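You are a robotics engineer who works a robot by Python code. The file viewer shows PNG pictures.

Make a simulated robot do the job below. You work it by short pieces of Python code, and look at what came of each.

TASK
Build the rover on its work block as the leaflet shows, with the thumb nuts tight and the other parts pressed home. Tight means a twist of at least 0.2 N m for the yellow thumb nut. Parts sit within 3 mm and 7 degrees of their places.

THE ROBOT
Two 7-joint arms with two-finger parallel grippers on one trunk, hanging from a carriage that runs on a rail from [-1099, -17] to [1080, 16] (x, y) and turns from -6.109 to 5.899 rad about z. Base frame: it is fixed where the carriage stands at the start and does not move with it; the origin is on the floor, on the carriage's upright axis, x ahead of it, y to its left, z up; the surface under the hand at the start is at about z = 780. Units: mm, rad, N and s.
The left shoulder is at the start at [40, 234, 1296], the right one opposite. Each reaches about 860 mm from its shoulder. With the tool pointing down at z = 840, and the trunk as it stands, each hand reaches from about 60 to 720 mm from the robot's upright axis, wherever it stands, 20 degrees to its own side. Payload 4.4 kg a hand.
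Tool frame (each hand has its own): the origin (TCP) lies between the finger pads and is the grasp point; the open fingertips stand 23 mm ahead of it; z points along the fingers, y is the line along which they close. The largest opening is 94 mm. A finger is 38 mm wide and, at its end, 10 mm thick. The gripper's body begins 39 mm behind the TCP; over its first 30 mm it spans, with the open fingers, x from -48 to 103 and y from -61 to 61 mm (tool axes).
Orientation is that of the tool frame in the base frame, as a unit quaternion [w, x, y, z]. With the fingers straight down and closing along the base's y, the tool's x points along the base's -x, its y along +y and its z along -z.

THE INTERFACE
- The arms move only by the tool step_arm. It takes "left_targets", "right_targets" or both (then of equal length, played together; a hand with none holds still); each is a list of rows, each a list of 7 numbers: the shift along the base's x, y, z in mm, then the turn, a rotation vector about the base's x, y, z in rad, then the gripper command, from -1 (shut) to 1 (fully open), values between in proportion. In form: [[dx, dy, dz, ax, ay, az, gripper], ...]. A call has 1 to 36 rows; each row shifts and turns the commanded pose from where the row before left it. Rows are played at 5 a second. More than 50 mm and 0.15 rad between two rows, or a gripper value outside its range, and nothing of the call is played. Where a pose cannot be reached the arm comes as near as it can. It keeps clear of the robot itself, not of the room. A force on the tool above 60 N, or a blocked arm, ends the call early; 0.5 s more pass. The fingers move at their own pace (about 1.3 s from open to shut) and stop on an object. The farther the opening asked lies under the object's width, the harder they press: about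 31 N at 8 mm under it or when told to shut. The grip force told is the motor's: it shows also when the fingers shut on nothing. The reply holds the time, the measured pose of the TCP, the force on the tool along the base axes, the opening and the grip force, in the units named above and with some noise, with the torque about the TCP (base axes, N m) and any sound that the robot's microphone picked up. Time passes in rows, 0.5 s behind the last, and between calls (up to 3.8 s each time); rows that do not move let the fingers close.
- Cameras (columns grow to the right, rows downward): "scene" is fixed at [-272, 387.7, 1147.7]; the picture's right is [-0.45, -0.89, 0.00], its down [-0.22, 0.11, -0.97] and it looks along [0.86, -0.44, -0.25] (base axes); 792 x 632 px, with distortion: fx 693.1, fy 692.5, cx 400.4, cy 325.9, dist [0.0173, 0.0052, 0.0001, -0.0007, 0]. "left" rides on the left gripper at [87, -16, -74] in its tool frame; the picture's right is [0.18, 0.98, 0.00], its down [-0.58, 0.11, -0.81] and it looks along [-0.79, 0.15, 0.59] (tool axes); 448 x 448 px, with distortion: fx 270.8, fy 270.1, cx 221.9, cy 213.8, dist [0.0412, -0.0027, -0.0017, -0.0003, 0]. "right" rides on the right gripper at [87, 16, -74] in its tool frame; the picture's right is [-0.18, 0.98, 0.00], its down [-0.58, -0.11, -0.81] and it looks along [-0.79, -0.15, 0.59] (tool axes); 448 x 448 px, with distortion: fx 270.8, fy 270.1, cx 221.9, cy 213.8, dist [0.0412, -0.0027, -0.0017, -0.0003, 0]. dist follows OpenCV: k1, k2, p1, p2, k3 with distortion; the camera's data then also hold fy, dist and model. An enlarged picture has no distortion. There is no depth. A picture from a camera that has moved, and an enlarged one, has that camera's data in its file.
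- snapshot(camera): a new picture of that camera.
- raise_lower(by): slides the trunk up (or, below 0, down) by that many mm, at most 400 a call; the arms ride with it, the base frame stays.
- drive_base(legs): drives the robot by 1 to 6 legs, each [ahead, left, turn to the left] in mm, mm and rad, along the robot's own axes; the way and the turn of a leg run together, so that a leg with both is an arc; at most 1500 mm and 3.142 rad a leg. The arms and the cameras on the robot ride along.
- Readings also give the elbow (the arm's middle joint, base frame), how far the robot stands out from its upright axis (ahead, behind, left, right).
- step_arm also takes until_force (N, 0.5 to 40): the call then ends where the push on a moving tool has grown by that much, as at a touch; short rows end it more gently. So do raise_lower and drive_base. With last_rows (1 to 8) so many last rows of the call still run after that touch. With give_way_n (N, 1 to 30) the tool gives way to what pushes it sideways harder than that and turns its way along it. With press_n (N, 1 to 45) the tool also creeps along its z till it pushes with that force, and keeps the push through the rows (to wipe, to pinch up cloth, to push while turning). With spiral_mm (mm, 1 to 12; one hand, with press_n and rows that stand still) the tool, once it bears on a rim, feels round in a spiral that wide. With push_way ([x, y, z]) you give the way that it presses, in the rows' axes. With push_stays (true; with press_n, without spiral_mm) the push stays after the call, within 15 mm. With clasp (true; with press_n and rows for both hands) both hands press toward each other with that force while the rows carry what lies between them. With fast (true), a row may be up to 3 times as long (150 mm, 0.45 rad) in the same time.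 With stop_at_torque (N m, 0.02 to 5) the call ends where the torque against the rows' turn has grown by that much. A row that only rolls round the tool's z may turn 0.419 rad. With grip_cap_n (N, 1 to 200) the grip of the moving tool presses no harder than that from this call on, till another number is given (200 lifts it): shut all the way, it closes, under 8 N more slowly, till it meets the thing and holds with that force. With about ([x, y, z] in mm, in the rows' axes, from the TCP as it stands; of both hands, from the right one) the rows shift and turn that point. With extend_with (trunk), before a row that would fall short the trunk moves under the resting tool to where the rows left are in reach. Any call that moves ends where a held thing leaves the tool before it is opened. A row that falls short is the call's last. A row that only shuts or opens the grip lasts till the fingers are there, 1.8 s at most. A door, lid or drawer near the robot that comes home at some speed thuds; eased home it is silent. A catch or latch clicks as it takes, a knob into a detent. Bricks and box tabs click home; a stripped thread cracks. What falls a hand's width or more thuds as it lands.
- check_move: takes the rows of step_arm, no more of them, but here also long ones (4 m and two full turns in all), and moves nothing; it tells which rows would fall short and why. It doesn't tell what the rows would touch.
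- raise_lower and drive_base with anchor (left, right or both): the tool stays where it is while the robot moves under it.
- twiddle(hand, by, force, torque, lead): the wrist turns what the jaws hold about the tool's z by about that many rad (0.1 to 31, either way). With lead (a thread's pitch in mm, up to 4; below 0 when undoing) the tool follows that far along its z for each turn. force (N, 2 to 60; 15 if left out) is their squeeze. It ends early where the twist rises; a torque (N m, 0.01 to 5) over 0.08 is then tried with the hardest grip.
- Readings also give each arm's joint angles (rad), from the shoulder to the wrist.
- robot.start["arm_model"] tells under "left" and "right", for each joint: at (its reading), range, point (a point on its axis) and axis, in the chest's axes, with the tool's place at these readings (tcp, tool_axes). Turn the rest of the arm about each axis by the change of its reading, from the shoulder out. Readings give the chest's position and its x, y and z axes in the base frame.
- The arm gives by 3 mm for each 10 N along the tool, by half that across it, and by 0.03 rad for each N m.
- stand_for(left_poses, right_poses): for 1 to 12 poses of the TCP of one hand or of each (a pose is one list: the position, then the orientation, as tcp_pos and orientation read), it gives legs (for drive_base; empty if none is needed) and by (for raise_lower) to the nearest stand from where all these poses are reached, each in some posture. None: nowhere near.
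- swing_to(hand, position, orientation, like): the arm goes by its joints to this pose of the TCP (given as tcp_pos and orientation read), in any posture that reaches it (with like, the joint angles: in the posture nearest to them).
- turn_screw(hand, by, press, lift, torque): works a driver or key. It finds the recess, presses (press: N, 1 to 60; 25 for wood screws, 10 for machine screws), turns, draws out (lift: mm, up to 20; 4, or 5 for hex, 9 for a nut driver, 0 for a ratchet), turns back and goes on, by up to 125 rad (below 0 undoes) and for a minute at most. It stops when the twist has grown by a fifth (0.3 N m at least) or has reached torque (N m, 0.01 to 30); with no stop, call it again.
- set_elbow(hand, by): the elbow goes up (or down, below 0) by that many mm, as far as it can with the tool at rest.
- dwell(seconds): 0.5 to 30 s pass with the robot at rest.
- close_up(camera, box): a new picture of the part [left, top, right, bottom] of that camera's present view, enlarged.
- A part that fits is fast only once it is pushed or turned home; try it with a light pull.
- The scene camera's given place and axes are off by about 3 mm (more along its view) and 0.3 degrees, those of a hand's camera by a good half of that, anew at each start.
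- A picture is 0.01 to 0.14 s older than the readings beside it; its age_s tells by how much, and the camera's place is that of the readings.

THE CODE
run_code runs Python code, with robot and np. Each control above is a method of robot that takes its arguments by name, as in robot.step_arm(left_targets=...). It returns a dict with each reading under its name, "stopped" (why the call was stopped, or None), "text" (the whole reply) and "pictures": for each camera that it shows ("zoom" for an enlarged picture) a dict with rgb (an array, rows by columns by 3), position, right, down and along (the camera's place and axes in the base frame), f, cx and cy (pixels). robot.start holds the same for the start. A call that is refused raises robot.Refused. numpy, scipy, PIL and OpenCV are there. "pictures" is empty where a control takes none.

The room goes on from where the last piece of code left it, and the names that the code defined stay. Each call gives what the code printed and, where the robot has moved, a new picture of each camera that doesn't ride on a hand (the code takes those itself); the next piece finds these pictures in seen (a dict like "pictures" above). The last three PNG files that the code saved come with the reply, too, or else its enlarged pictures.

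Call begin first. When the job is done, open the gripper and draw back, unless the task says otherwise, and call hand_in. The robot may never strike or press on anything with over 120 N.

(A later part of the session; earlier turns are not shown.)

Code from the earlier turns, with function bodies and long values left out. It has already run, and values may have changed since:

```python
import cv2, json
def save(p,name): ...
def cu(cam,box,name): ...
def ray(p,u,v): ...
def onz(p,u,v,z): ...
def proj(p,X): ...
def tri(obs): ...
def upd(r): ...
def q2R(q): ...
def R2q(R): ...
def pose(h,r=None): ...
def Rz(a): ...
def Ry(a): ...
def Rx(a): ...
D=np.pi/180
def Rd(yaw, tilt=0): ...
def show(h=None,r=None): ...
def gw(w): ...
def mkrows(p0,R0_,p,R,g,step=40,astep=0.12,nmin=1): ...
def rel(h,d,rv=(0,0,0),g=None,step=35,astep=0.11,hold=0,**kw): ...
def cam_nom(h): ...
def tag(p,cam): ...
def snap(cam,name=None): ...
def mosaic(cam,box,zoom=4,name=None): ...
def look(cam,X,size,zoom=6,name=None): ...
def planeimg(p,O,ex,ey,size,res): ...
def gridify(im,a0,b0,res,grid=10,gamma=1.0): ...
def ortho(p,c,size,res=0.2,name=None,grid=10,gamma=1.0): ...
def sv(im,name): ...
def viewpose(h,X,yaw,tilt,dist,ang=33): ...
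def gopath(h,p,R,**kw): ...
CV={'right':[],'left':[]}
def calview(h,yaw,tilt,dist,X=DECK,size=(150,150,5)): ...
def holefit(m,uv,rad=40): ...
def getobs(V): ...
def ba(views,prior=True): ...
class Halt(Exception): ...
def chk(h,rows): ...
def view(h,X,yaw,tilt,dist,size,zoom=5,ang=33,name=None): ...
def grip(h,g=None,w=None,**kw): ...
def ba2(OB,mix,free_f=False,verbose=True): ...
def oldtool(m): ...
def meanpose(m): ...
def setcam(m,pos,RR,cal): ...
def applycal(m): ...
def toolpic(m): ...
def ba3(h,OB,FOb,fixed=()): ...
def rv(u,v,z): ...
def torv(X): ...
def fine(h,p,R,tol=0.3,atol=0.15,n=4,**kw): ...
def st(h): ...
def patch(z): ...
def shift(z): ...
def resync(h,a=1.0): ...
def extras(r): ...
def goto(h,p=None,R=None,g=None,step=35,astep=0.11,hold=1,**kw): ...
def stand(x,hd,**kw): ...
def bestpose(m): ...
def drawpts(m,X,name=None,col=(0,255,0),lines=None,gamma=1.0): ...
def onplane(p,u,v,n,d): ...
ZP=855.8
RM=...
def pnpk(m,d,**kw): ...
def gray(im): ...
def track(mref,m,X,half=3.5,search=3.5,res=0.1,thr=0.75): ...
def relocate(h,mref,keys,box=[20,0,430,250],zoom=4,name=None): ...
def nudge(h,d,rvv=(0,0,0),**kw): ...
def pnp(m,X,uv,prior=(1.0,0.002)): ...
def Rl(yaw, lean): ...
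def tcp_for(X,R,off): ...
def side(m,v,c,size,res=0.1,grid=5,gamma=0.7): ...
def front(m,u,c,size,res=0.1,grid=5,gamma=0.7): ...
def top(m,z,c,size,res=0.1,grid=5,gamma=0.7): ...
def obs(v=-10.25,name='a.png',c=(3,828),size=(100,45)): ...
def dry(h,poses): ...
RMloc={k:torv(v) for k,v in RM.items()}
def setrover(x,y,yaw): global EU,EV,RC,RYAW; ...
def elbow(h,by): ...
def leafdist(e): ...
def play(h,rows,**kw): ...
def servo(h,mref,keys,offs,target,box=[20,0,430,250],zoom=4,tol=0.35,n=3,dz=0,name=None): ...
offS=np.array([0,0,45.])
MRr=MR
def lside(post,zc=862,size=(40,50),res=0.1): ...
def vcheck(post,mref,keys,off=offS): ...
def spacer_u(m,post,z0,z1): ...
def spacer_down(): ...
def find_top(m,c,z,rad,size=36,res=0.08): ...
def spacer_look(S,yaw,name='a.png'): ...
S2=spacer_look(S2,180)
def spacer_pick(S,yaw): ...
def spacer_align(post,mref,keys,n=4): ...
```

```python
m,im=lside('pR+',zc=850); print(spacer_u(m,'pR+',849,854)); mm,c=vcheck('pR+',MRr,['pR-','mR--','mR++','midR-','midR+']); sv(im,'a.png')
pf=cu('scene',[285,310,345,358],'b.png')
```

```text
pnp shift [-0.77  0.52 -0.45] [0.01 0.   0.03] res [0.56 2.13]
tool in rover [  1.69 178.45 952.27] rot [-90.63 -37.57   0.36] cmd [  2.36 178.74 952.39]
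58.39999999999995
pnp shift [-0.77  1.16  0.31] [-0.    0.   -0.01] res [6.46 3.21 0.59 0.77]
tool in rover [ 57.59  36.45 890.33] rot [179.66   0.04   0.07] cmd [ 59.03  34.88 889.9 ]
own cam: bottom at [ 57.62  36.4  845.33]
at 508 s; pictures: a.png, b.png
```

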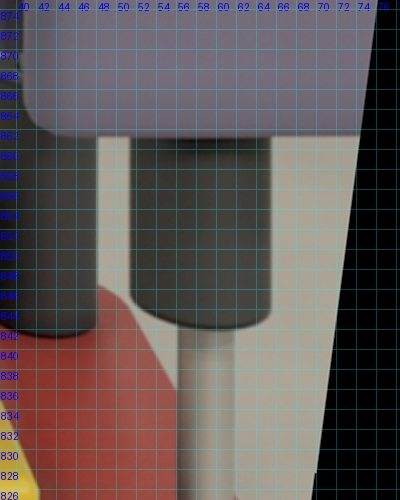

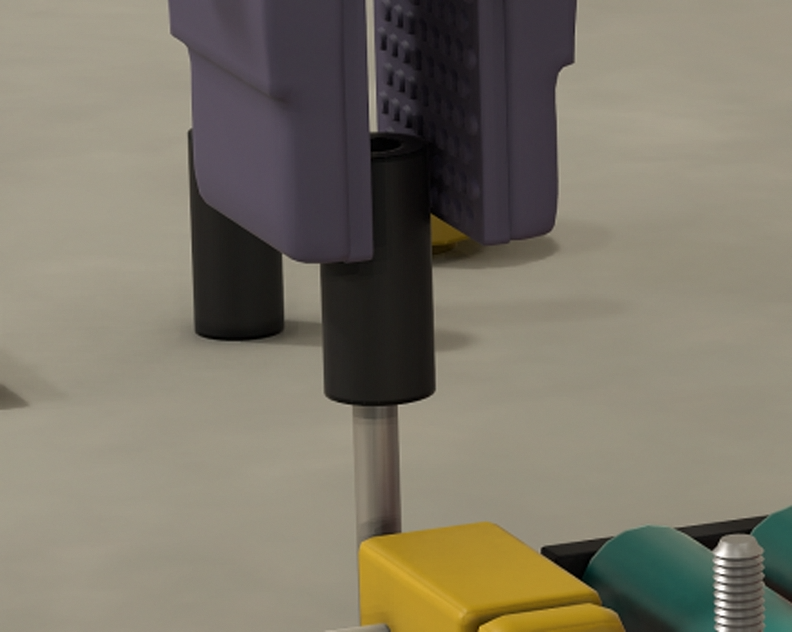

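```python
nudge('right',[0.7,0.6,0.5])
r=rel('right',[0,0,-6],step=1,until_force=3); show('right'); assert not r['stopped']
spacer_down()
goto('right',[850,-130,920],Rd(120)); show('right'); elbow('right',60)
goto('right',[853,-190,905],Rd(60)); show('right')
```

```text
right p [784.4  13.4 883.2] z [ 0.  0. -1.] yaw -179.5 w 13.0 g 18.9 F [-0.6, -0.7, -0.3] M [0.02, -0.01, 0.01] elb [847.5, -274.2, 1191.5]
right p [783.5  11.8 859.1] z [ 0.  0. -1.] yaw -179.5 w 13.0 g 18.8 F [-0.2, 0.3, -1.1] M [0.0, 0.0, -0.02] elb [844.9, -264.3, 1179.3]
STOPPED: stopped in row 7 (right hand): the force on the tool changed by as much as was asked; the commanded pose now lies on the row's line, as far along as t
right p [784.2  11.5 855.1] z [-0.002 -0.    -1.   ] yaw -179.5 w 13.0 g 18.0 F [-0.3, -0.1, 1.2] M [0.04, -0.03, 0.01] elb [848.6, -265.1, 1176.0]
STOPPED: stopped in row 7 (right hand): the force on the tool changed by as much as was asked; the commanded pose now lies on the row's line, as far along as the tool got
right width 21.9 grip 0.0 F [0.5, -0.1, -0.6]
right width 30.0 grip 0.0 F [0.3, 0.5, 0.3]
right p [ 851.9 -129.3  919.7] z [-0.003 -0.001 -1.   ] yaw 119.7 w 30.0 g 0.1 F [0.3, 0.0, 0.2] M [0.0, 0.04, -0.01] elb [790.4, -400.5, 1246.3]
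elbow [819.2, -369.6, 1294.5] None
right p [ 853.7 -189.9  904.1] z [-0.004  0.002 -1.   ] yaw 60.0 w 30.0 g 0.0 F [-0.2, -0.4, 0.0] M [0.02, -0.01, -0.03] elb [768.9, -431.2, 1268.9]
at 526 s; pictures: scene
```

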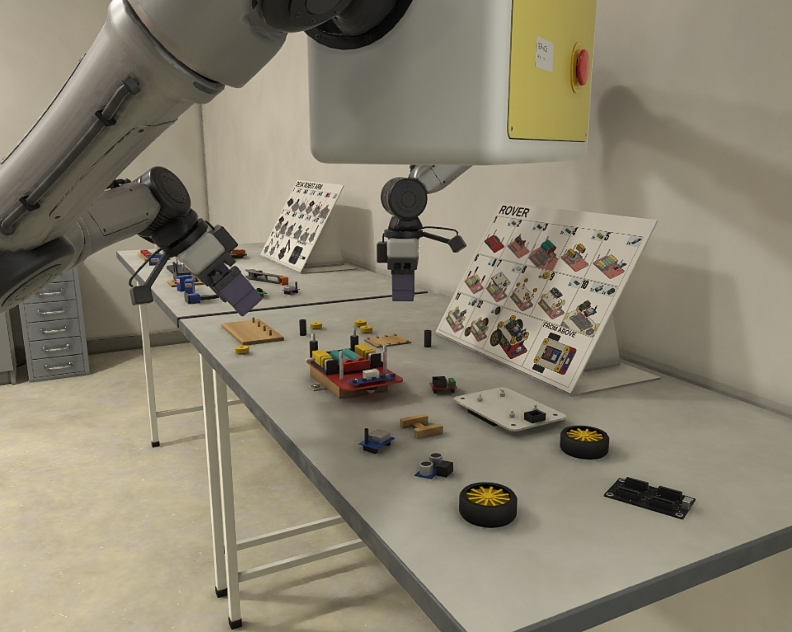

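```python
stand(338,0.80); show()
sc=snap('scene'); 
goto('right',[860,-170,905],Rd(20)); show('right'); goto('right',[855,-240,885],Rd(0)); show('right')
S3=spacer_look(np.array([855,-243.]),0)
```

```text
stand [338.7, 3.9, 0.802] None
left p [692.6 222.2 953.6] z [ 0.113 -0.602 -0.79 ] yaw -79.4 w 93.7 g 0.0 F [-0.1, 0.2, -0.5] M [-0.03, 0.03, 0.0] elb [370.8, 439.3, 1066.8]
right p [879.1 -94.3 906. ] z [-0.004 -0.001 -1.   ] yaw 70.5 w 30.0 g 0.1 F [0.5, -0.5, 0.7] M [0.03, 0.03, 0.02] elb [839.8, -351.8, 1268.5]
right p [ 858.6 -168.7  902.5] z [ 0.001  0.004 -1.   ] yaw 19.9 w 30.0 g 0.1 F [0.4, 0.4, 0.6] M [0.05, -0.01, -0.03] elb [790.9, -404.8, 1281.2]
right p [ 858.7 -241.3  883.8] z [-0.     0.002 -1.   ] yaw 0.1 w 30.0 g 0.0 F [0.5, -0.1, -0.2] M [0.03, 0.02, 0.0] elb [758.1, -430.9, 1292.6]
right p [ 854.5 -243.   865.9] z [-0.    -0.004 -1.   ] yaw -0.1 w 30.0 g 0.1 F [-0.9, 0.2, -0.4] M [0.01, -0.03, 0.0] elb [775.3, -419.3, 1291.0]
spacer at [ 860.8  -246.48]
at 532 s; pictures: scene, a.png
```

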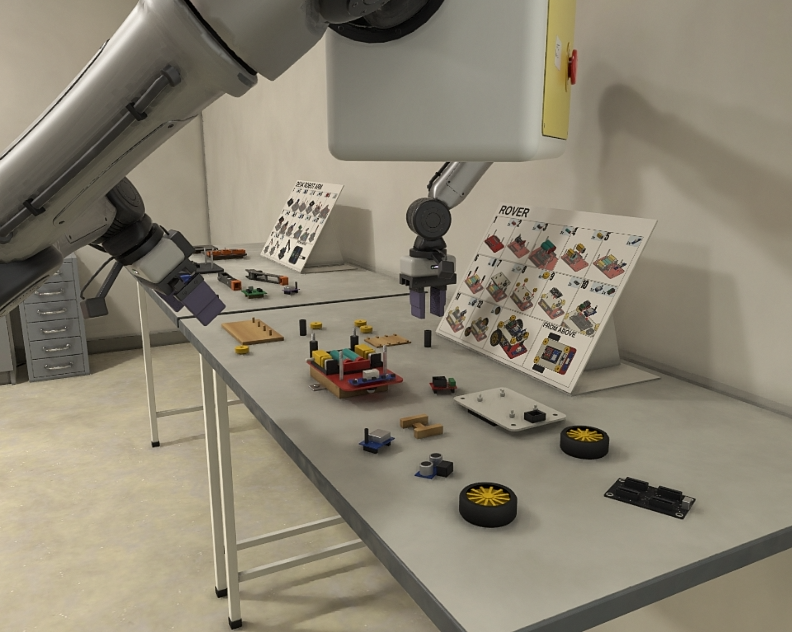

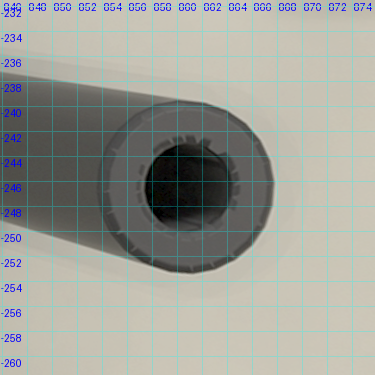

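```python
goto('right',[*S3,860],Rd(0)); spacer_pick(S3,0)
goto('right',[790,-10,935],Rd(10)); show('right')
stand(270,0.62); show()
p,R=viewpose('left',rv(0,0,856),-90,-38,310); goto('left',p,R)
goto('right',tcp_for(RM['pF-']+[0,0,20],Rd(0.7),offS),Rd(0.7)); goto('right',tcp_for(RM['pF-']+[1,-1,14],Rd(0.7),offS),Rd(0.7)); show()
ML=look('left',rv(0,0,855),(135,85,50),zoom=6,name='a.png')
MR=mosaic('right',[60,0,400,250],4,'b.png')
```

```text
right width 12.2 grip 18.7 F [0.0, 0.5, 0.5]
right p [787.7  -9.3 934.1] z [-0.006 -0.003 -1.   ] yaw 10.2 w 12.2 g 17.7 F [0.2, -0.5, -1.0] M [0.05, 0.02, -0.02] elb [872.6, -288.0, 1247.7]
stand [264.5, 4.4, 0.619] None
left p [656.  154.3 953.5] z [ 0.    -0.609 -0.793] yaw -89.8 w 93.7 g 0.1 F [0.8, 0.0, 0.8] M [0.04, 0.0, 0.02] elb [380.3, 432.0, 1065.2]
right p [708.2 -91.8 934.7] z [-0.004  0.    -1.   ] yaw -0.2 w 12.2 g 18.4 F [-0.9, 0.0, 0.5] M [0.0, 0.03, -0.02] elb [739.3, -380.5, 1248.9]
left p [725.7 155.8 951.2] z [-0.002 -0.616 -0.787] yaw -90.1 w 93.7 g 0.0 F [0.2, 0.8, -0.3] M [0.01, -0.02, 0.01] elb [430.1, 389.2, 1080.5]
right p [668.8 -62.7 915.5] z [-0.004 -0.    -1.   ] yaw 0.5 w 12.2 g 18.1 F [0.7, -0.1, 0.1] M [-0.02, -0.02, -0.04] elb [761.5, -342.4, 1222.3]
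at 546 s; pictures: scene, a.png, b.png
```

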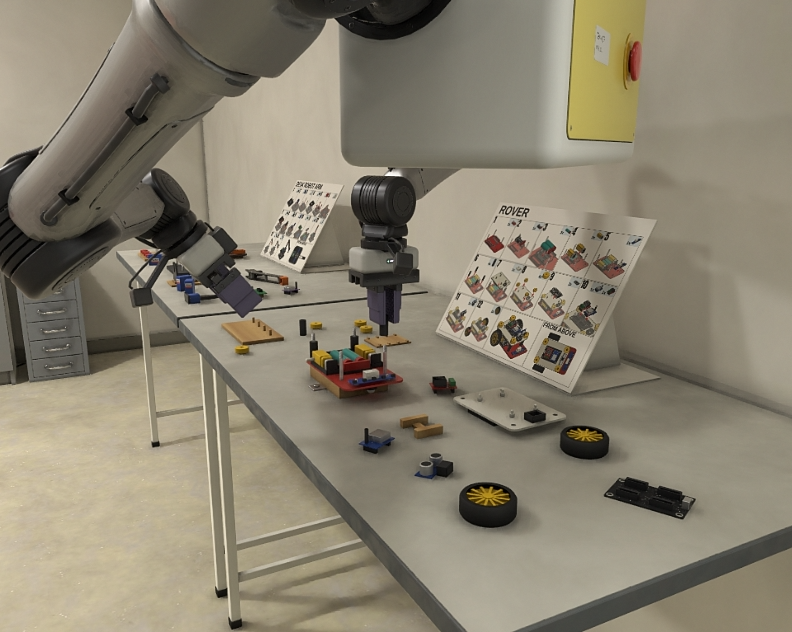

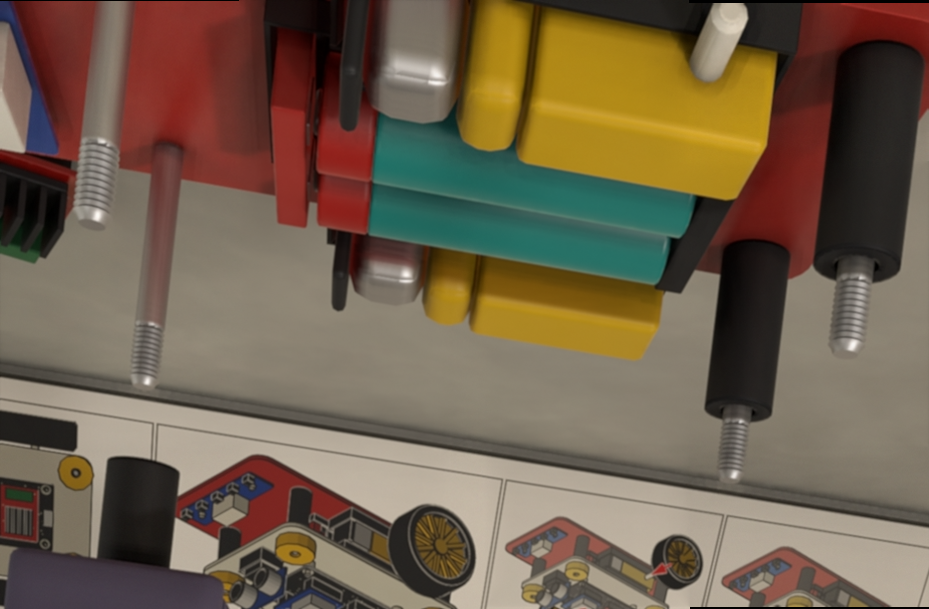

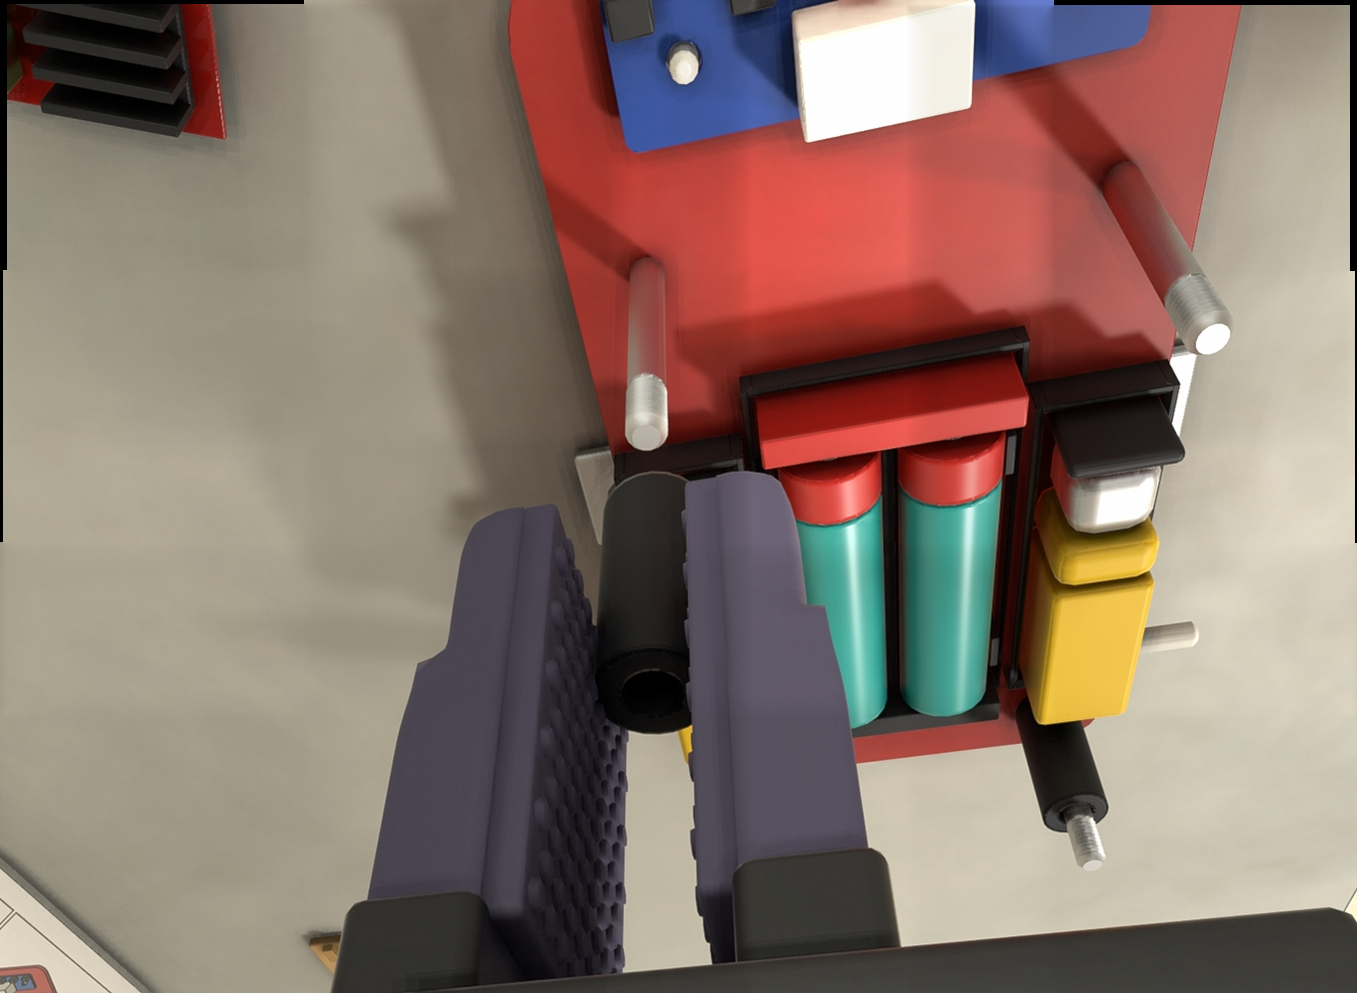

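```python
pnpk(ML,{'pF+':(91,223),'pF-':(143,384),'pR+':(846,353),'pR-':(729,480)},prior=(2,0.002)); ML0=ML
p,R=pnpk(MR,{'pF-':(646,436),'pF+':(1213,337),'pR+':(1091,863),'peg-':(684,73),'midF-':(740,388),'midF+':(1030,341),'mF++':(1180,385)},prior=(2,0.002)); MRf=MR
print(torv(p+R@offS))
FK=['pF+','pR+','peg-','midF-','midF+','mF++']
r=spacer_align('pF-',MRf,FK,n=5)
def slide():
    for k in range(3):
        z=pose('right')[0][2]
        if z<880: return
        r=rel('right',[0,0,-(z-878)],step=1.5,until_force=3); show('right')
        if not r['stopped']: return
        raise Halt('caught')
if not r['stopped']: slide(); spacer_down()
```

```text
pnp shift [-0.81 -1.76 -0.94] [ 0.08  0.03 -0.  ] res [0.05 0.03 0.16 0.42]
tool in rover [  1.47 177.4  950.08] rot [-90.97 -38.03   0.48] cmd [  2.04 178.92 951.61]
pnp shift [-0.63  2.36  0.5 ] [-0.03 -0.02  0.11] res [0.15 0.19 0.54 1.06 0.84 0.11 0.23]
tool in rover [-57.59 -36.05 915.94] rot [-0.17  0.19  0.04] cmd [-57.24 -37.7  915.01]
[-57.742 -36.014 870.938]
pnp shift [-0.8  -1.53 -1.  ] [ 0.03  0.02 -0.01] res [0.05 0.02 0.03 0.05]
tool in rover [  1.49 177.63 950.01] rot [-90.98 -38.08   0.49] cmd [  2.04 178.92 951.61]
pnp shift [-0.68  2.32  0.55] [-0.01 -0.01  0.09] res [0.07 0.09 0.05 0.05 0.04 0.04]
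tool in rover [-57.65 -36.09 915.99] rot [-0.19  0.2   0.06] cmd [-57.24 -37.7  915.01]
own cam: bottom at [-57.8  -36.04 870.99]
  err [-1.77 -0.51  0.  ] gap 15.2
pnp shift [-0.7  -1.78 -1.1 ] [ 0.03  0.03 -0.02] res [0.04 0.03 0.1 ]
tool in rover [  1.2  177.68 949.75] rot [-90.97 -38.07   0.46] cmd [  2.04 178.92 951.61]
pnp shift [-0.51  2.56  0.92] [ 0.   -0.    0.03] res [0.   0.02 0.11 0.06 0.03]
tool in rover [-59.4  -35.97 903.07] rot [-0.16  0.2   0.06] cmd [-58.61 -38.48 902.57]
own cam: bottom at [-59.55 -35.92 858.07]
  err [-0.14 -0.63  0.  ] gap 2.3
right p [667.7 -62.  891.5] z [-0.006 -0.002 -1.   ] yaw 0.6 w 12.2 g 18.7 F [-1.6, -1.4, 0.8] M [-0.13, 0.06, 0.01] elb [761.8, -335.4, 1207.1]
pnp shift [-0.78 -1.44 -0.82] [ 0.04  0.05 -0.05] res [0.16 1.05 0.03 0.1 ]
tool in rover [  1.31 177.42 950.05] rot [-91.   -38.08   0.46] cmd [  2.04 178.92 951.61]
STOPPED: stopped in row 5 (right hand): the force on the tool changed by as much as was asked; the commanded pose now lies on the row's line, as far along as t
right p [666.7 -63.  888.2] z [-0.002 -0.    -1.   ] yaw 0.5 w 12.2 g 18.0 F [0.0, -0.1, 0.9] M [0.03, -0.05, 0.0] elb [763.5, -331.3, 1209.9]
STOPPED: stopped in row 5 (right hand): the force on the tool changed by as much as was asked; the commanded pose now lies on the row's line, as far along as the tool got
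Traceback (most recent call last):
  File "code92", line 14, in <module>
    if not r['stopped']: slide(); spacer_down()
                         ~~~~~^^
  File "code92", line 13, in slide
    raise Halt('caught')
Halt: caught
at 550 s; pictures: scene, a.png
```

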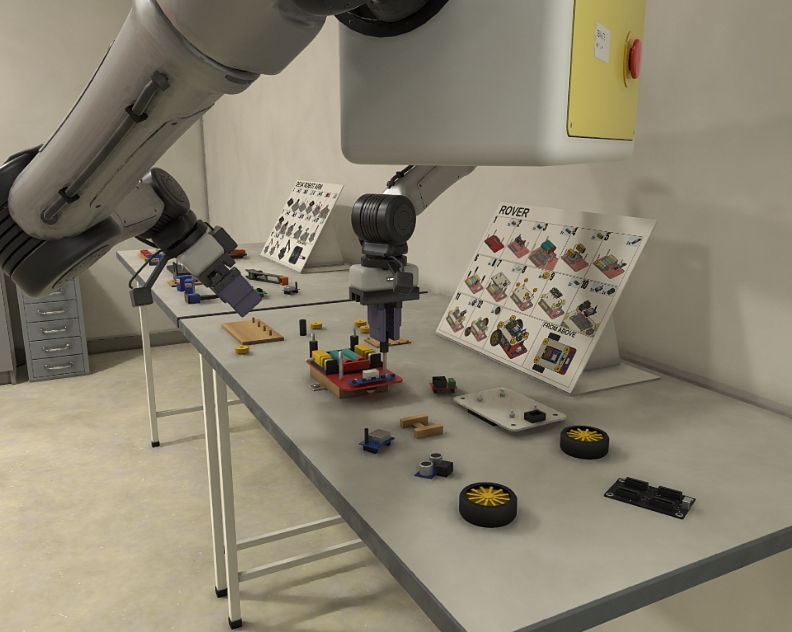

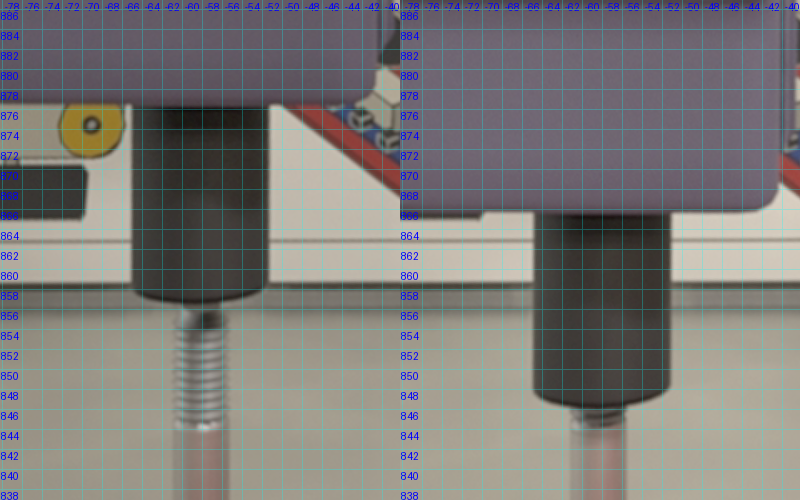

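```python
def slide(dirs=((-.6,-.6),(1.2,0),(0,1.2),(-1.2,0))):
    for k in range(len(dirs)+1):
        z=pose('right')[0][2]
        r=rel('right',[0,0,-(z-878)],step=1.2,until_force=3); show('right')
        if not r['stopped']: return
        if k<len(dirs): nudge('right',[*dirs[k],0.6])
    raise Halt('caught')
nudge('right',[-.5,-.6,0.6]); slide(); spacer_down()
goto('right',[740,-50,935],Rd(0)); show('right')
```

```text
STOPPED: stopped in row 3 (right hand): the force on the tool changed by as much as was asked; the commanded pose now lies on the row's line, as far along as t
right p [666.8 -63.2 888.2] z [-0.002 -0.    -1.   ] yaw 0.5 w 12.2 g 18.0 F [-0.5, -1.6, 0.1] M [0.02, -0.02, -0.02] elb [763.5, -331.3, 1209.9]
STOPPED: stopped in row 3 (right hand): the force on the tool changed by as much as was asked; the commanded pose now lies on the row's line, as far along as the tool got
STOPPED: stopped in row 3 (right hand): the force on the tool changed by as much as was asked; the commanded pose now lies on the row's line, as far along as t
right p [667.2 -62.2 889.1] z [-0.002 -0.    -1.   ] yaw 0.5 w 12.2 g 18.7 F [-0.2, -0.1, 0.0] M [-0.02, -0.01, 0.02] elb [761.6, -329.4, 1209.5]
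STOPPED: stopped in row 3 (right hand): the force on the tool changed by as much as was asked; the commanded pose now lies on the row's line, as far along as the tool got
right p [667.9 -63.3 880.1] z [-0.002 -0.    -1.   ] yaw 0.5 w 12.2 g 18.4 F [-0.3, 0.0, 0.3] M [0.01, 0.01, 0.02] elb [762.1, -329.5, 1206.2]
right p [667.3 -63.9 856.9] z [-0.002 -0.    -1.   ] yaw 0.5 w 12.2 g 17.8 F [-0.4, -0.1, 1.2] M [0.01, 0.01, 0.01] elb [762.9, -324.0, 1194.1]
STOPPED: stopped in row 4 (right hand): the force on the tool changed by as much as was asked; the commanded pose now lies on the row's line, as far along as t
right p [667.1 -63.4 852.9] z [-0.002 -0.    -1.   ] yaw 0.5 w 12.2 g 18.7 F [1.2, -0.9, 1.1] M [-0.04, 0.0, 0.01] elb [762.4, -320.1, 1191.1]
STOPPED: stopped in row 4 (right hand): the force on the tool changed by as much as was asked; the commanded pose now lies on the row's line, as far along as the tool got
right width 22.8 grip 0.1 F [-0.5, 0.1, -0.5]
right width 30.4 grip 0.1 F [0.4, -0.8, -1.2]
right p [738.7 -50.9 935.5] z [-0.004  0.002 -1.   ] yaw 0.5 w 30.4 g 0.1 F [0.6, -0.5, 0.1] M [-0.01, 0.01, 0.03] elb [761.2, -341.1, 1241.5]
at 566 s; pictures: scene
```

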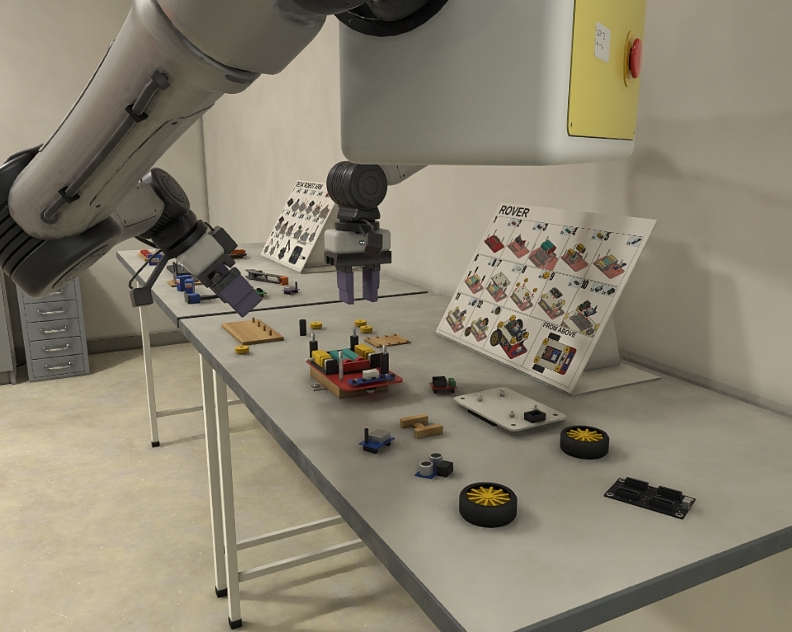

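```python
stand(500,0.62); show()
NV=view('right',[1020,-90,790],20,10,330,(200,300,20),zoom=3,name='b.png')
ortho(NV,[1030,-60,792],(220,340),0.35,'c.png',grid=20)
goto('right',[1040,-62,930],Rd(0))
S4=spacer_look(np.array([1057,-62.]),0)
```

```text
stand [504.9, 5.7, 0.625] None
left p [960.9 159.9 950.5] z [-0.001 -0.616 -0.787] yaw -89.9 w 93.7 g 0.1 F [0.2, -0.8, 0.4] M [0.01, 0.0, -0.01] elb [661.5, 391.4, 1084.3]
right p [975.8 -46.8 935.9] z [-0.002 -0.    -1.   ] yaw 0.5 w 30.4 g 0.1 F [0.2, -0.8, -1.7] M [-0.02, -0.01, 0.0] elb [1000.8, -338.3, 1239.5]
right p [ 967.  -108.  1006.9] z [-0.169 -0.054 -0.984] yaw 19.9 w 30.4 g 0.1 F [0.0, -0.3, -0.4] M [0.0, 0.0, 0.01] elb [957.6, -407.5, 1271.5]
right p [1057.1  -64.6  863.7] z [-0.002  0.002 -1.   ] yaw 0.2 w 30.4 g 0.1 F [0.6, 0.7, 0.4] M [-0.02, -0.02, 0.01] elb [1003.9, -319.4, 1220.6]
spacer at [1051.36  -59.4 ]
at 572 s; pictures: scene, b.png, c.png, a.png
```

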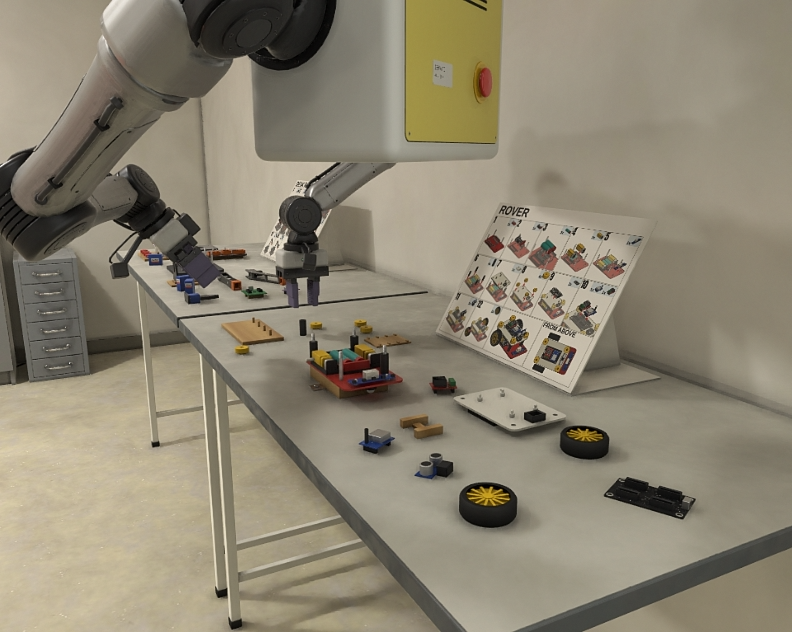

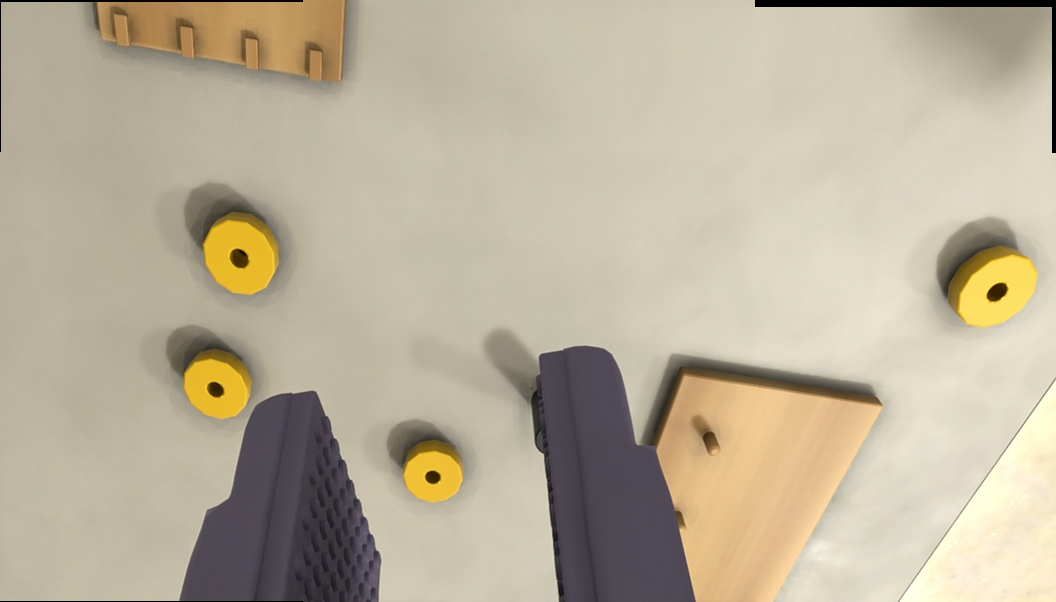

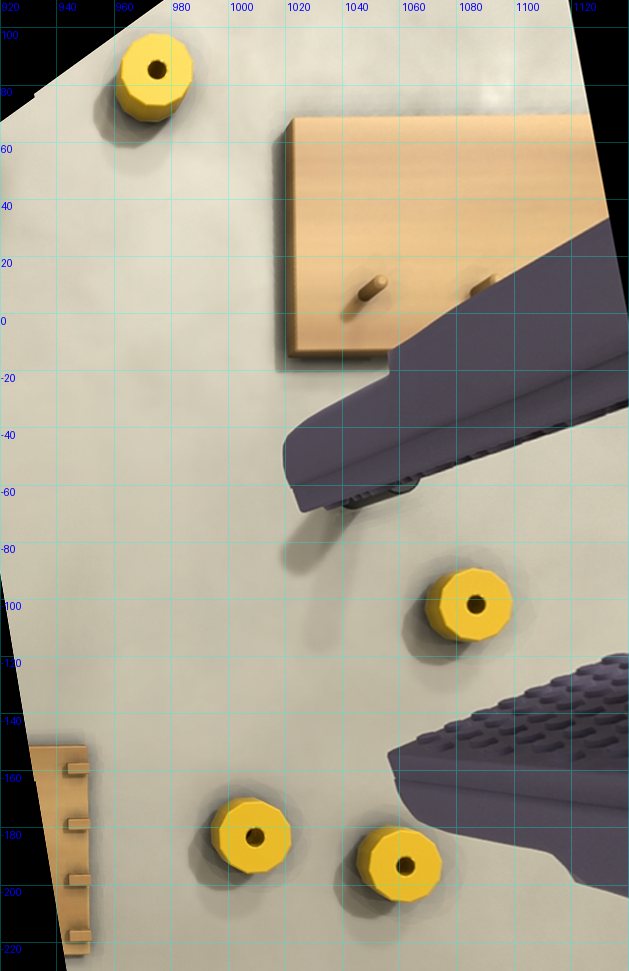

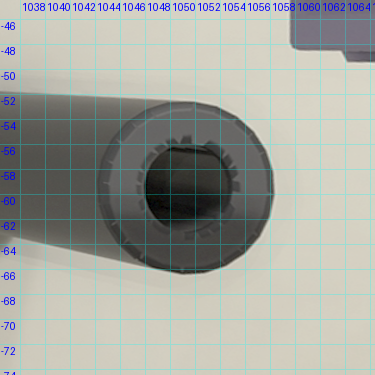

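```python
NUTS=[np.array(v,float) for v in [(975,85.3),(1087,-102),(1009.3,-183.2),(1062,-193.3)]]
goto('right',[*S4,860],Rd(0)); spacer_pick(S4,0)
goto('right',[980,-45,935],Rd(0)); stand(270,0.62)
p,R=viewpose('left',rv(0,0,856),-90,-38,310); goto('left',p,R)
goto('right',tcp_for(RM['pF+']+[0,0,24],Rd(0.7),offS),Rd(0.7)); goto('right',tcp_for(RM['pF+']+[0,-1.5,14],Rd(0.7),offS),Rd(0.7)); show()
MR=mosaic('right',[60,0,400,250],4,'b.png')
d=track(MRf,MR,{k:RM[k] for k in ['pF+','pF-','pR-','peg-','midF-','midF+','mF++','mF--']},search=5); print(d); p,R=pnpk(MR,d,prior=(2,0.002)); print(torv(p+R@offS))
```

```text
right width 12.9 grip 21.1 F [-0.9, 0.2, -0.4]
stand [270.4, 2.9, 0.621] None
left p [726.3 156.9 952.1] z [-0.002 -0.616 -0.787] yaw -90.1 w 93.7 g 0.1 F [-0.6, 0.1, 0.7] M [-0.02, 0.02, 0.0] elb [425.7, 390.8, 1084.0]
right p [666.7  10.  913.3] z [ 0.002  0.002 -1.   ] yaw 0.9 w 12.9 g 20.7 F [0.1, -0.7, 0.1] M [0.06, 0.03, 0.04] elb [792.7, -268.1, 1199.8]
{'peg-': (np.float64(201.69221113153077), np.float64(183.81362972729664)), 'midF-': (np.float64(355.8125580561287), np.float64(467.54716708095117)), 'midF+': (np.float64(614.6972973372452), np.float64(423.5493609033389))}
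pnp shift [-0.57 -0.23 -0.11] [-0.   -0.02 -0.04] res [0.2  0.15 0.08]
tool in rover [-58.55  34.24 913.54] rot [ 0.16 -0.19  0.11] cmd [-58.31  34.95 914.35]
[-58.405  34.326 868.542]
at 584 s; pictures: scene, b.png
```

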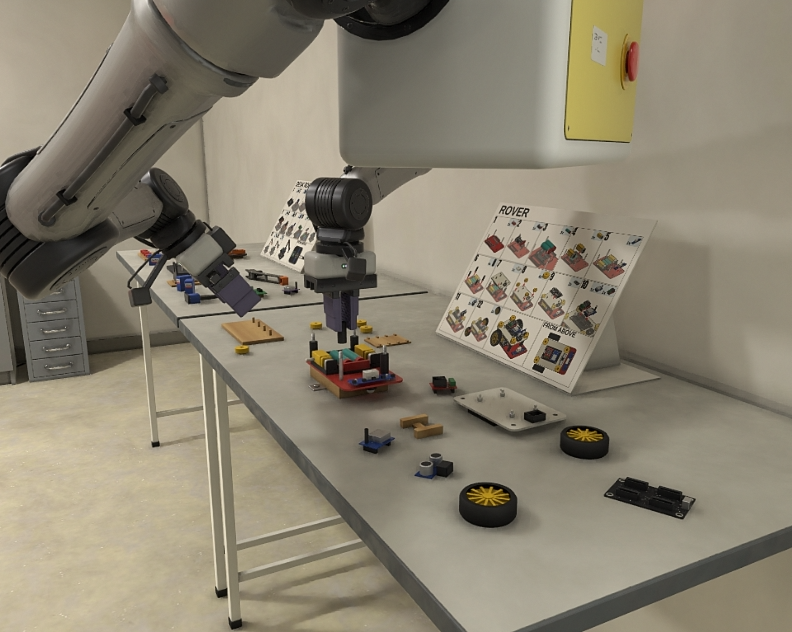

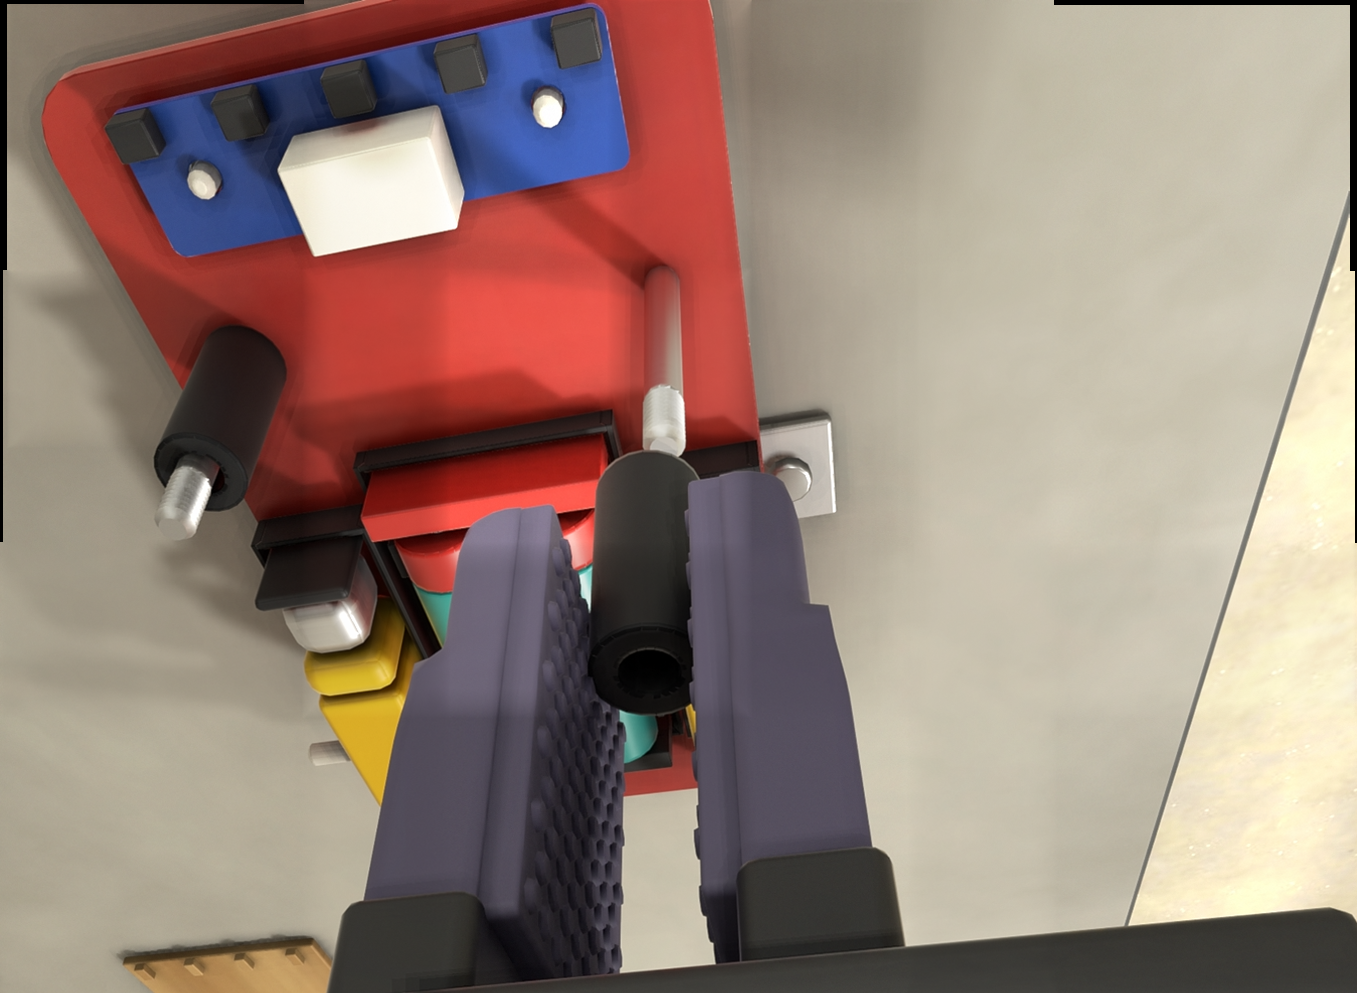

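```python
p,R=pnpk(MR,{'pF-':(173,527),'pF+':(663,448),'peg-':(200,184),'peg+':(548,115),'midF-':(355,467),'midF+':(615,423),'mF--':(252,547)},prior=(2,0.002)); MRg=MR
r=spacer_align('pF+',MRg,['pF-','peg-','peg+','midF-','midF+','mF--'],n=5)
if not r['stopped']: slide(); spacer_down()
```

```text
pnp shift [-0.84  0.39  0.42] [-0.05  0.    0.01] res [0.33 0.16 0.19 1.1  0.32 0.66 0.11]
tool in rover [-58.82  34.86 914.07] rot [ 0.22 -0.16  0.06] cmd [-58.31  34.95 914.35]
pnp shift [-0.55 -1.49 -1.19] [0.04 0.03 0.07] res [0.1  0.11 0.08 0.08]
tool in rover [  2.27 178.84 950.59] rot [-90.8  -38.06   0.46] cmd [  2.52 179.4  952.21]
pnp shift [-0.83  0.3   0.43] [-0.01  0.    0.01] res [0.03 0.04 0.02 0.06 0.04 0.03]
tool in rover [-58.8   34.77 914.07] rot [ 0.21 -0.16  0.1 ] cmd [-58.31  34.95 914.35]
own cam: bottom at [-58.68  34.84 869.07]
  err [2.35 1.71 0.  ] gap 13.3
pnp shift [-0.45 -1.3  -0.88] [0.04 0.14 0.08] res [0.37 0.14 0.14]
tool in rover [  2.47 178.88 950.9 ] rot [-90.71 -38.06   0.32] cmd [  2.52 179.4  952.21]
pnp shift [-0.47  0.46  0.8 ] [-0.01 -0.02  0.  ] res [0.02 0.05 0.04 0.03 0.03 0.05]
tool in rover [-56.4   35.72 903.68] rot [ 0.17 -0.14  0.12] cmd [-56.06  36.09 903.84]
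own cam: bottom at [-56.29  35.81 858.68]
  err [0.13 0.74 0.  ] gap 2.9
pnp shift [-0.59 -0.92 -1.  ] [0.03 0.01 0.03] res [0.12 0.12]
tool in rover [  2.23 179.16 950.69] rot [-90.86 -38.08   0.49] cmd [  2.52 179.4  952.21]
pnp shift [-0.34  0.39  0.76] [ 0.02  0.01 -0.01] res [0.08 0.03 0.02 0.02 0.06 0.06]
tool in rover [-56.55  36.15 903.65] rot [ 0.16 -0.12  0.14] cmd [-55.89  36.47 903.68]
own cam: bottom at [-56.46  36.26 858.65]
  err [0.55 0.29 0.  ] gap 2.9
right p [669.2  11.9 892.9] z [ 0.002  0.002 -1.   ] yaw 0.9 w 12.9 g 20.5 F [0.1, 0.2, -0.1] M [0.01, 0.02, 0.01] elb [786.1, -263.0, 1188.3]
pnp shift [-0.66 -0.92 -1.04] [0.02 0.01 0.04] res [0.14 0.14]
tool in rover [  2.17 179.36 950.68] rot [-90.85 -38.08   0.49] cmd [  2.52 179.4  952.21]
right p [668.7  11.7 879.4] z [ 0.002  0.002 -1.   ] yaw 0.9 w 12.9 g 21.6 F [0.2, 0.3, 0.7] M [-0.01, 0.0, -0.01] elb [787.0, -259.4, 1178.9]
right p [667.2  10.6 856.6] z [ 0.002  0.002 -1.   ] yaw 0.9 w 12.9 g 20.9 F [0.3, 0.9, -1.0] M [-0.02, -0.02, -0.02] elb [783.4, -253.6, 1173.8]
STOPPED: stopped in row 7 (right hand): the force on the tool changed by as much as was asked; the commanded pose now lies on the row's line, as far along as t
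right p [669.3  10.4 854.6] z [ 0.002  0.002 -1.   ] yaw 0.9 w 12.9 g 21.1 F [-0.5, -0.3, 0.0] M [-0.02, -0.02, -0.02] elb [782.5, -253.9, 1171.4]
STOPPED: stopped in row 7 (right hand): the force on the tool changed by as much as was asked; the commanded pose now lies on the row's line, as far along as the tool got
right width 22.1 grip 0.0 F [-0.3, 0.1, -0.7]
right width 30.2 grip 0.1 F [0.3, -0.6, -0.1]
at 600 s; pictures: scene, a.png
```

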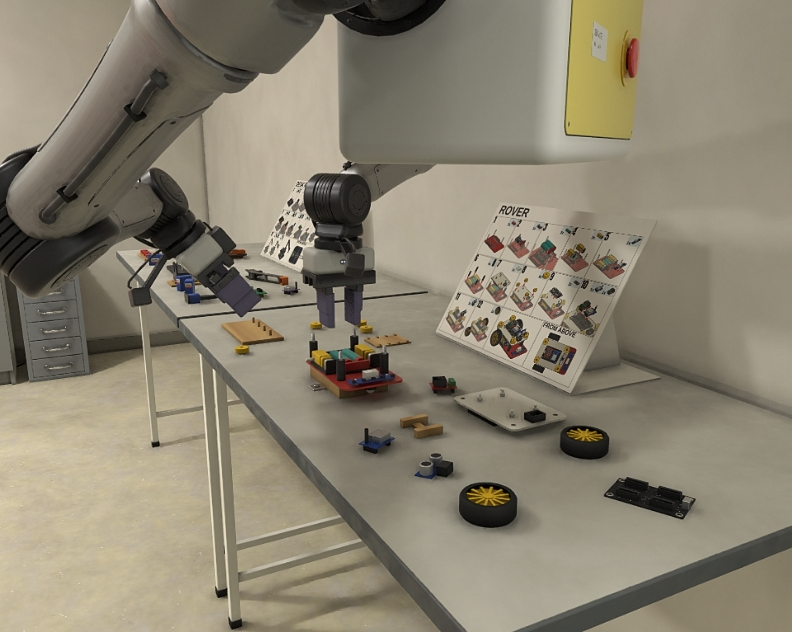

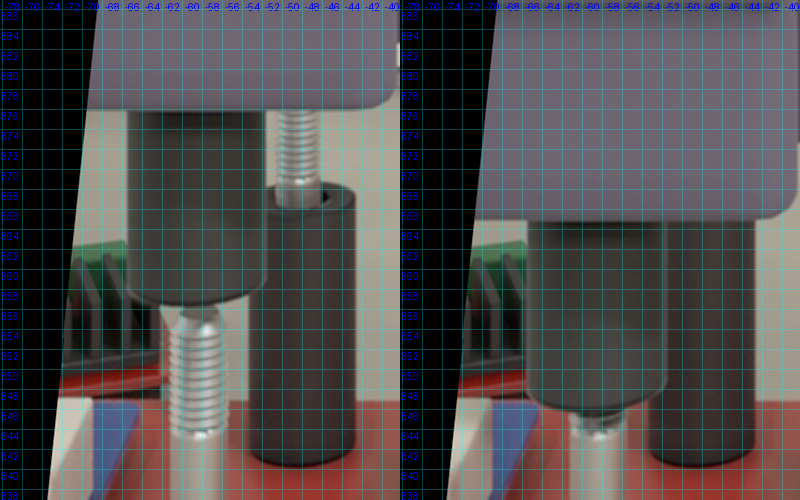

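```python
V=CV['right']
for m in V: applycal(m)
DC=np.array([496.5,-175.95]); dyaw=3.06
ex=Rz(dyaw*D)[:,0]; ey=Rz(dyaw*D)[:,1]
def tod(X): return Rz(-dyaw*D)@(np.array(X)-[*DC,0])
sv(gridify(planeimg(V[6],[*DC,793.05],ex,ey,(160,120),0.16),0,0,0.16,10,0.8),'a.png')
for n,o in dict(pF1=[(V[0],596,333),(V[1],306,369),(V[2],675,432)],pF2=[(V[0],384,383),(V[1],259,541),(V[2],536,268)],pR1=[(V[0],646,622),(V[1],654,465),(V[2],421,645)],pR2=[(V[0],478,654),(V[1],565,614),(V[2],282,523)],
  s1=[(V[0],511,166),(V[1],137,373),(V[2],785,280)],s2=[(V[0],375,201),(V[1],119,471),(V[2],713,180)],s3=[(V[0],407,298),(V[1],203,491),(V[2],635,250)],s4=[(V[0],531,268),(V[1],223,397),(V[2],708,347)]).items():
    X,e=tri(o); print(n,tod(X).round(1),e)
pf=cu('scene',[445,370,577,475],'b.png')
```

```text
pF1 [-35.6  20.4 803.5] [0.06, 0.5, 0.51]
pF2 [-35.6 -20.8 803.6] [0.22, 0.53, 0.4]
pR1 [ 37.4  20.6 803.4] [0.55, 0.98, 0.54]
pR2 [ 37.2 -20.7 803.7] [0.28, 0.81, 0.55]
s1 [-66.7  11.3 804. ] [0.46, 0.97, 0.63]
s2 [-67.1 -11.1 804.7] [0.6, 0.54, 0.44]
s3 [-50.1 -11.3 804. ] [0.33, 1.0, 0.71]
s4 [-50.   11.2 804.3] [0.41, 0.88, 0.5]
at 600 s; pictures: a.png, b.png
```

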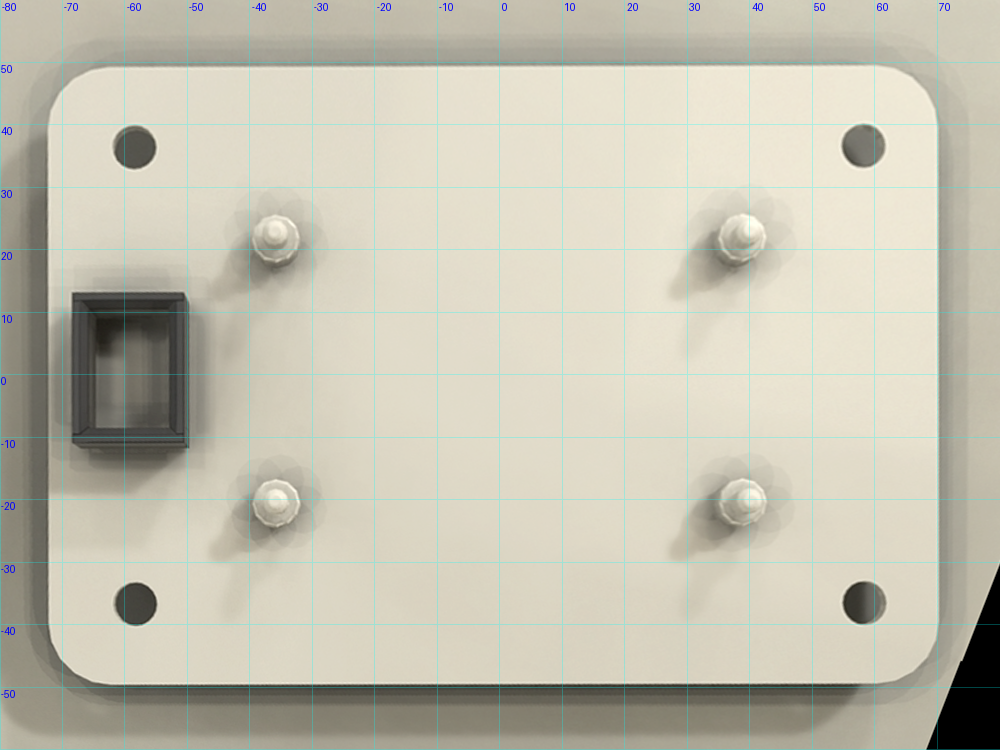

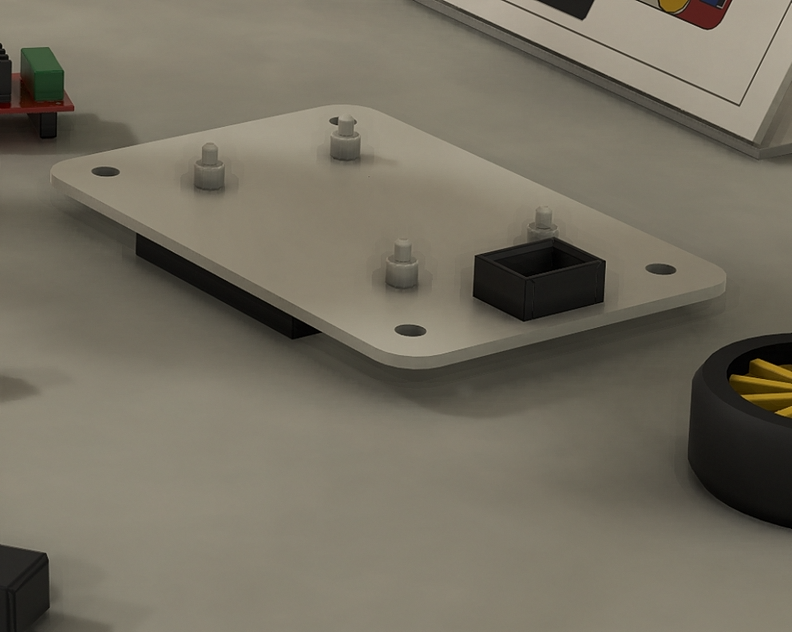

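```python
goto('right',[690,-20,945],Rd(90)); goto('right',[700,-30,945],Rd(170)); stand(30,0.76); show()
def dv(u,v,z): return np.array([*DC,0])+Rz(dyaw*D)@np.array([u,v,z],float)
grip('right',w=36)
goto('right',dv(-63,0,900),Rd(180+dyaw)); show('right'); goto('right',dv(-63,0,850),Rd(180+dyaw)); show('right')
m=look('right',dv(-50,0,796),(50,100,14),zoom=4,name='b.png')
sv(np.hstack([gridify(planeimg(m,dv(-52,0,z),ex,ey,(50,100),0.14),-52,0,0.14,5,0.7) for z in (793,804)]),'a.png')
```

```text
stand [32.7, 4.6, 0.765] None
left p [461.1 213.9 951.8] z [ 0.085 -0.61  -0.787] yaw -82.1 w 93.7 g 0.0 F [-0.5, 0.5, 0.4] M [-0.02, 0.01, 0.03] elb [134.4, 404.1, 1082.4]
right p [462.5  25.7 945.1] z [ 0.     0.002 -1.   ] yaw 177.8 w 30.2 g 0.1 F [-0.5, 0.2, -0.1] M [-0.01, 0.01, 0.04] elb [586.6, -233.1, 1265.2]
right width 36.2 grip 0.1 F [-0.1, 0.3, 0.1]
right p [ 432.8 -178.7  901.3] z [ 0.002  0.    -1.   ] yaw -177.0 w 36.2 g 0.1 F [0.0, 0.1, -0.7] M [0.0, -0.02, -0.01] elb [473.9, -421.4, 1276.4]
right p [ 433.8 -180.1  850.8] z [ 0.002  0.    -1.   ] yaw -177.0 w 36.2 g 0.1 F [-0.8, 0.1, 0.3] M [0.01, -0.02, 0.02] elb [502.5, -392.8, 1253.1]
at 613 s; pictures: scene, b.png, a.png
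```

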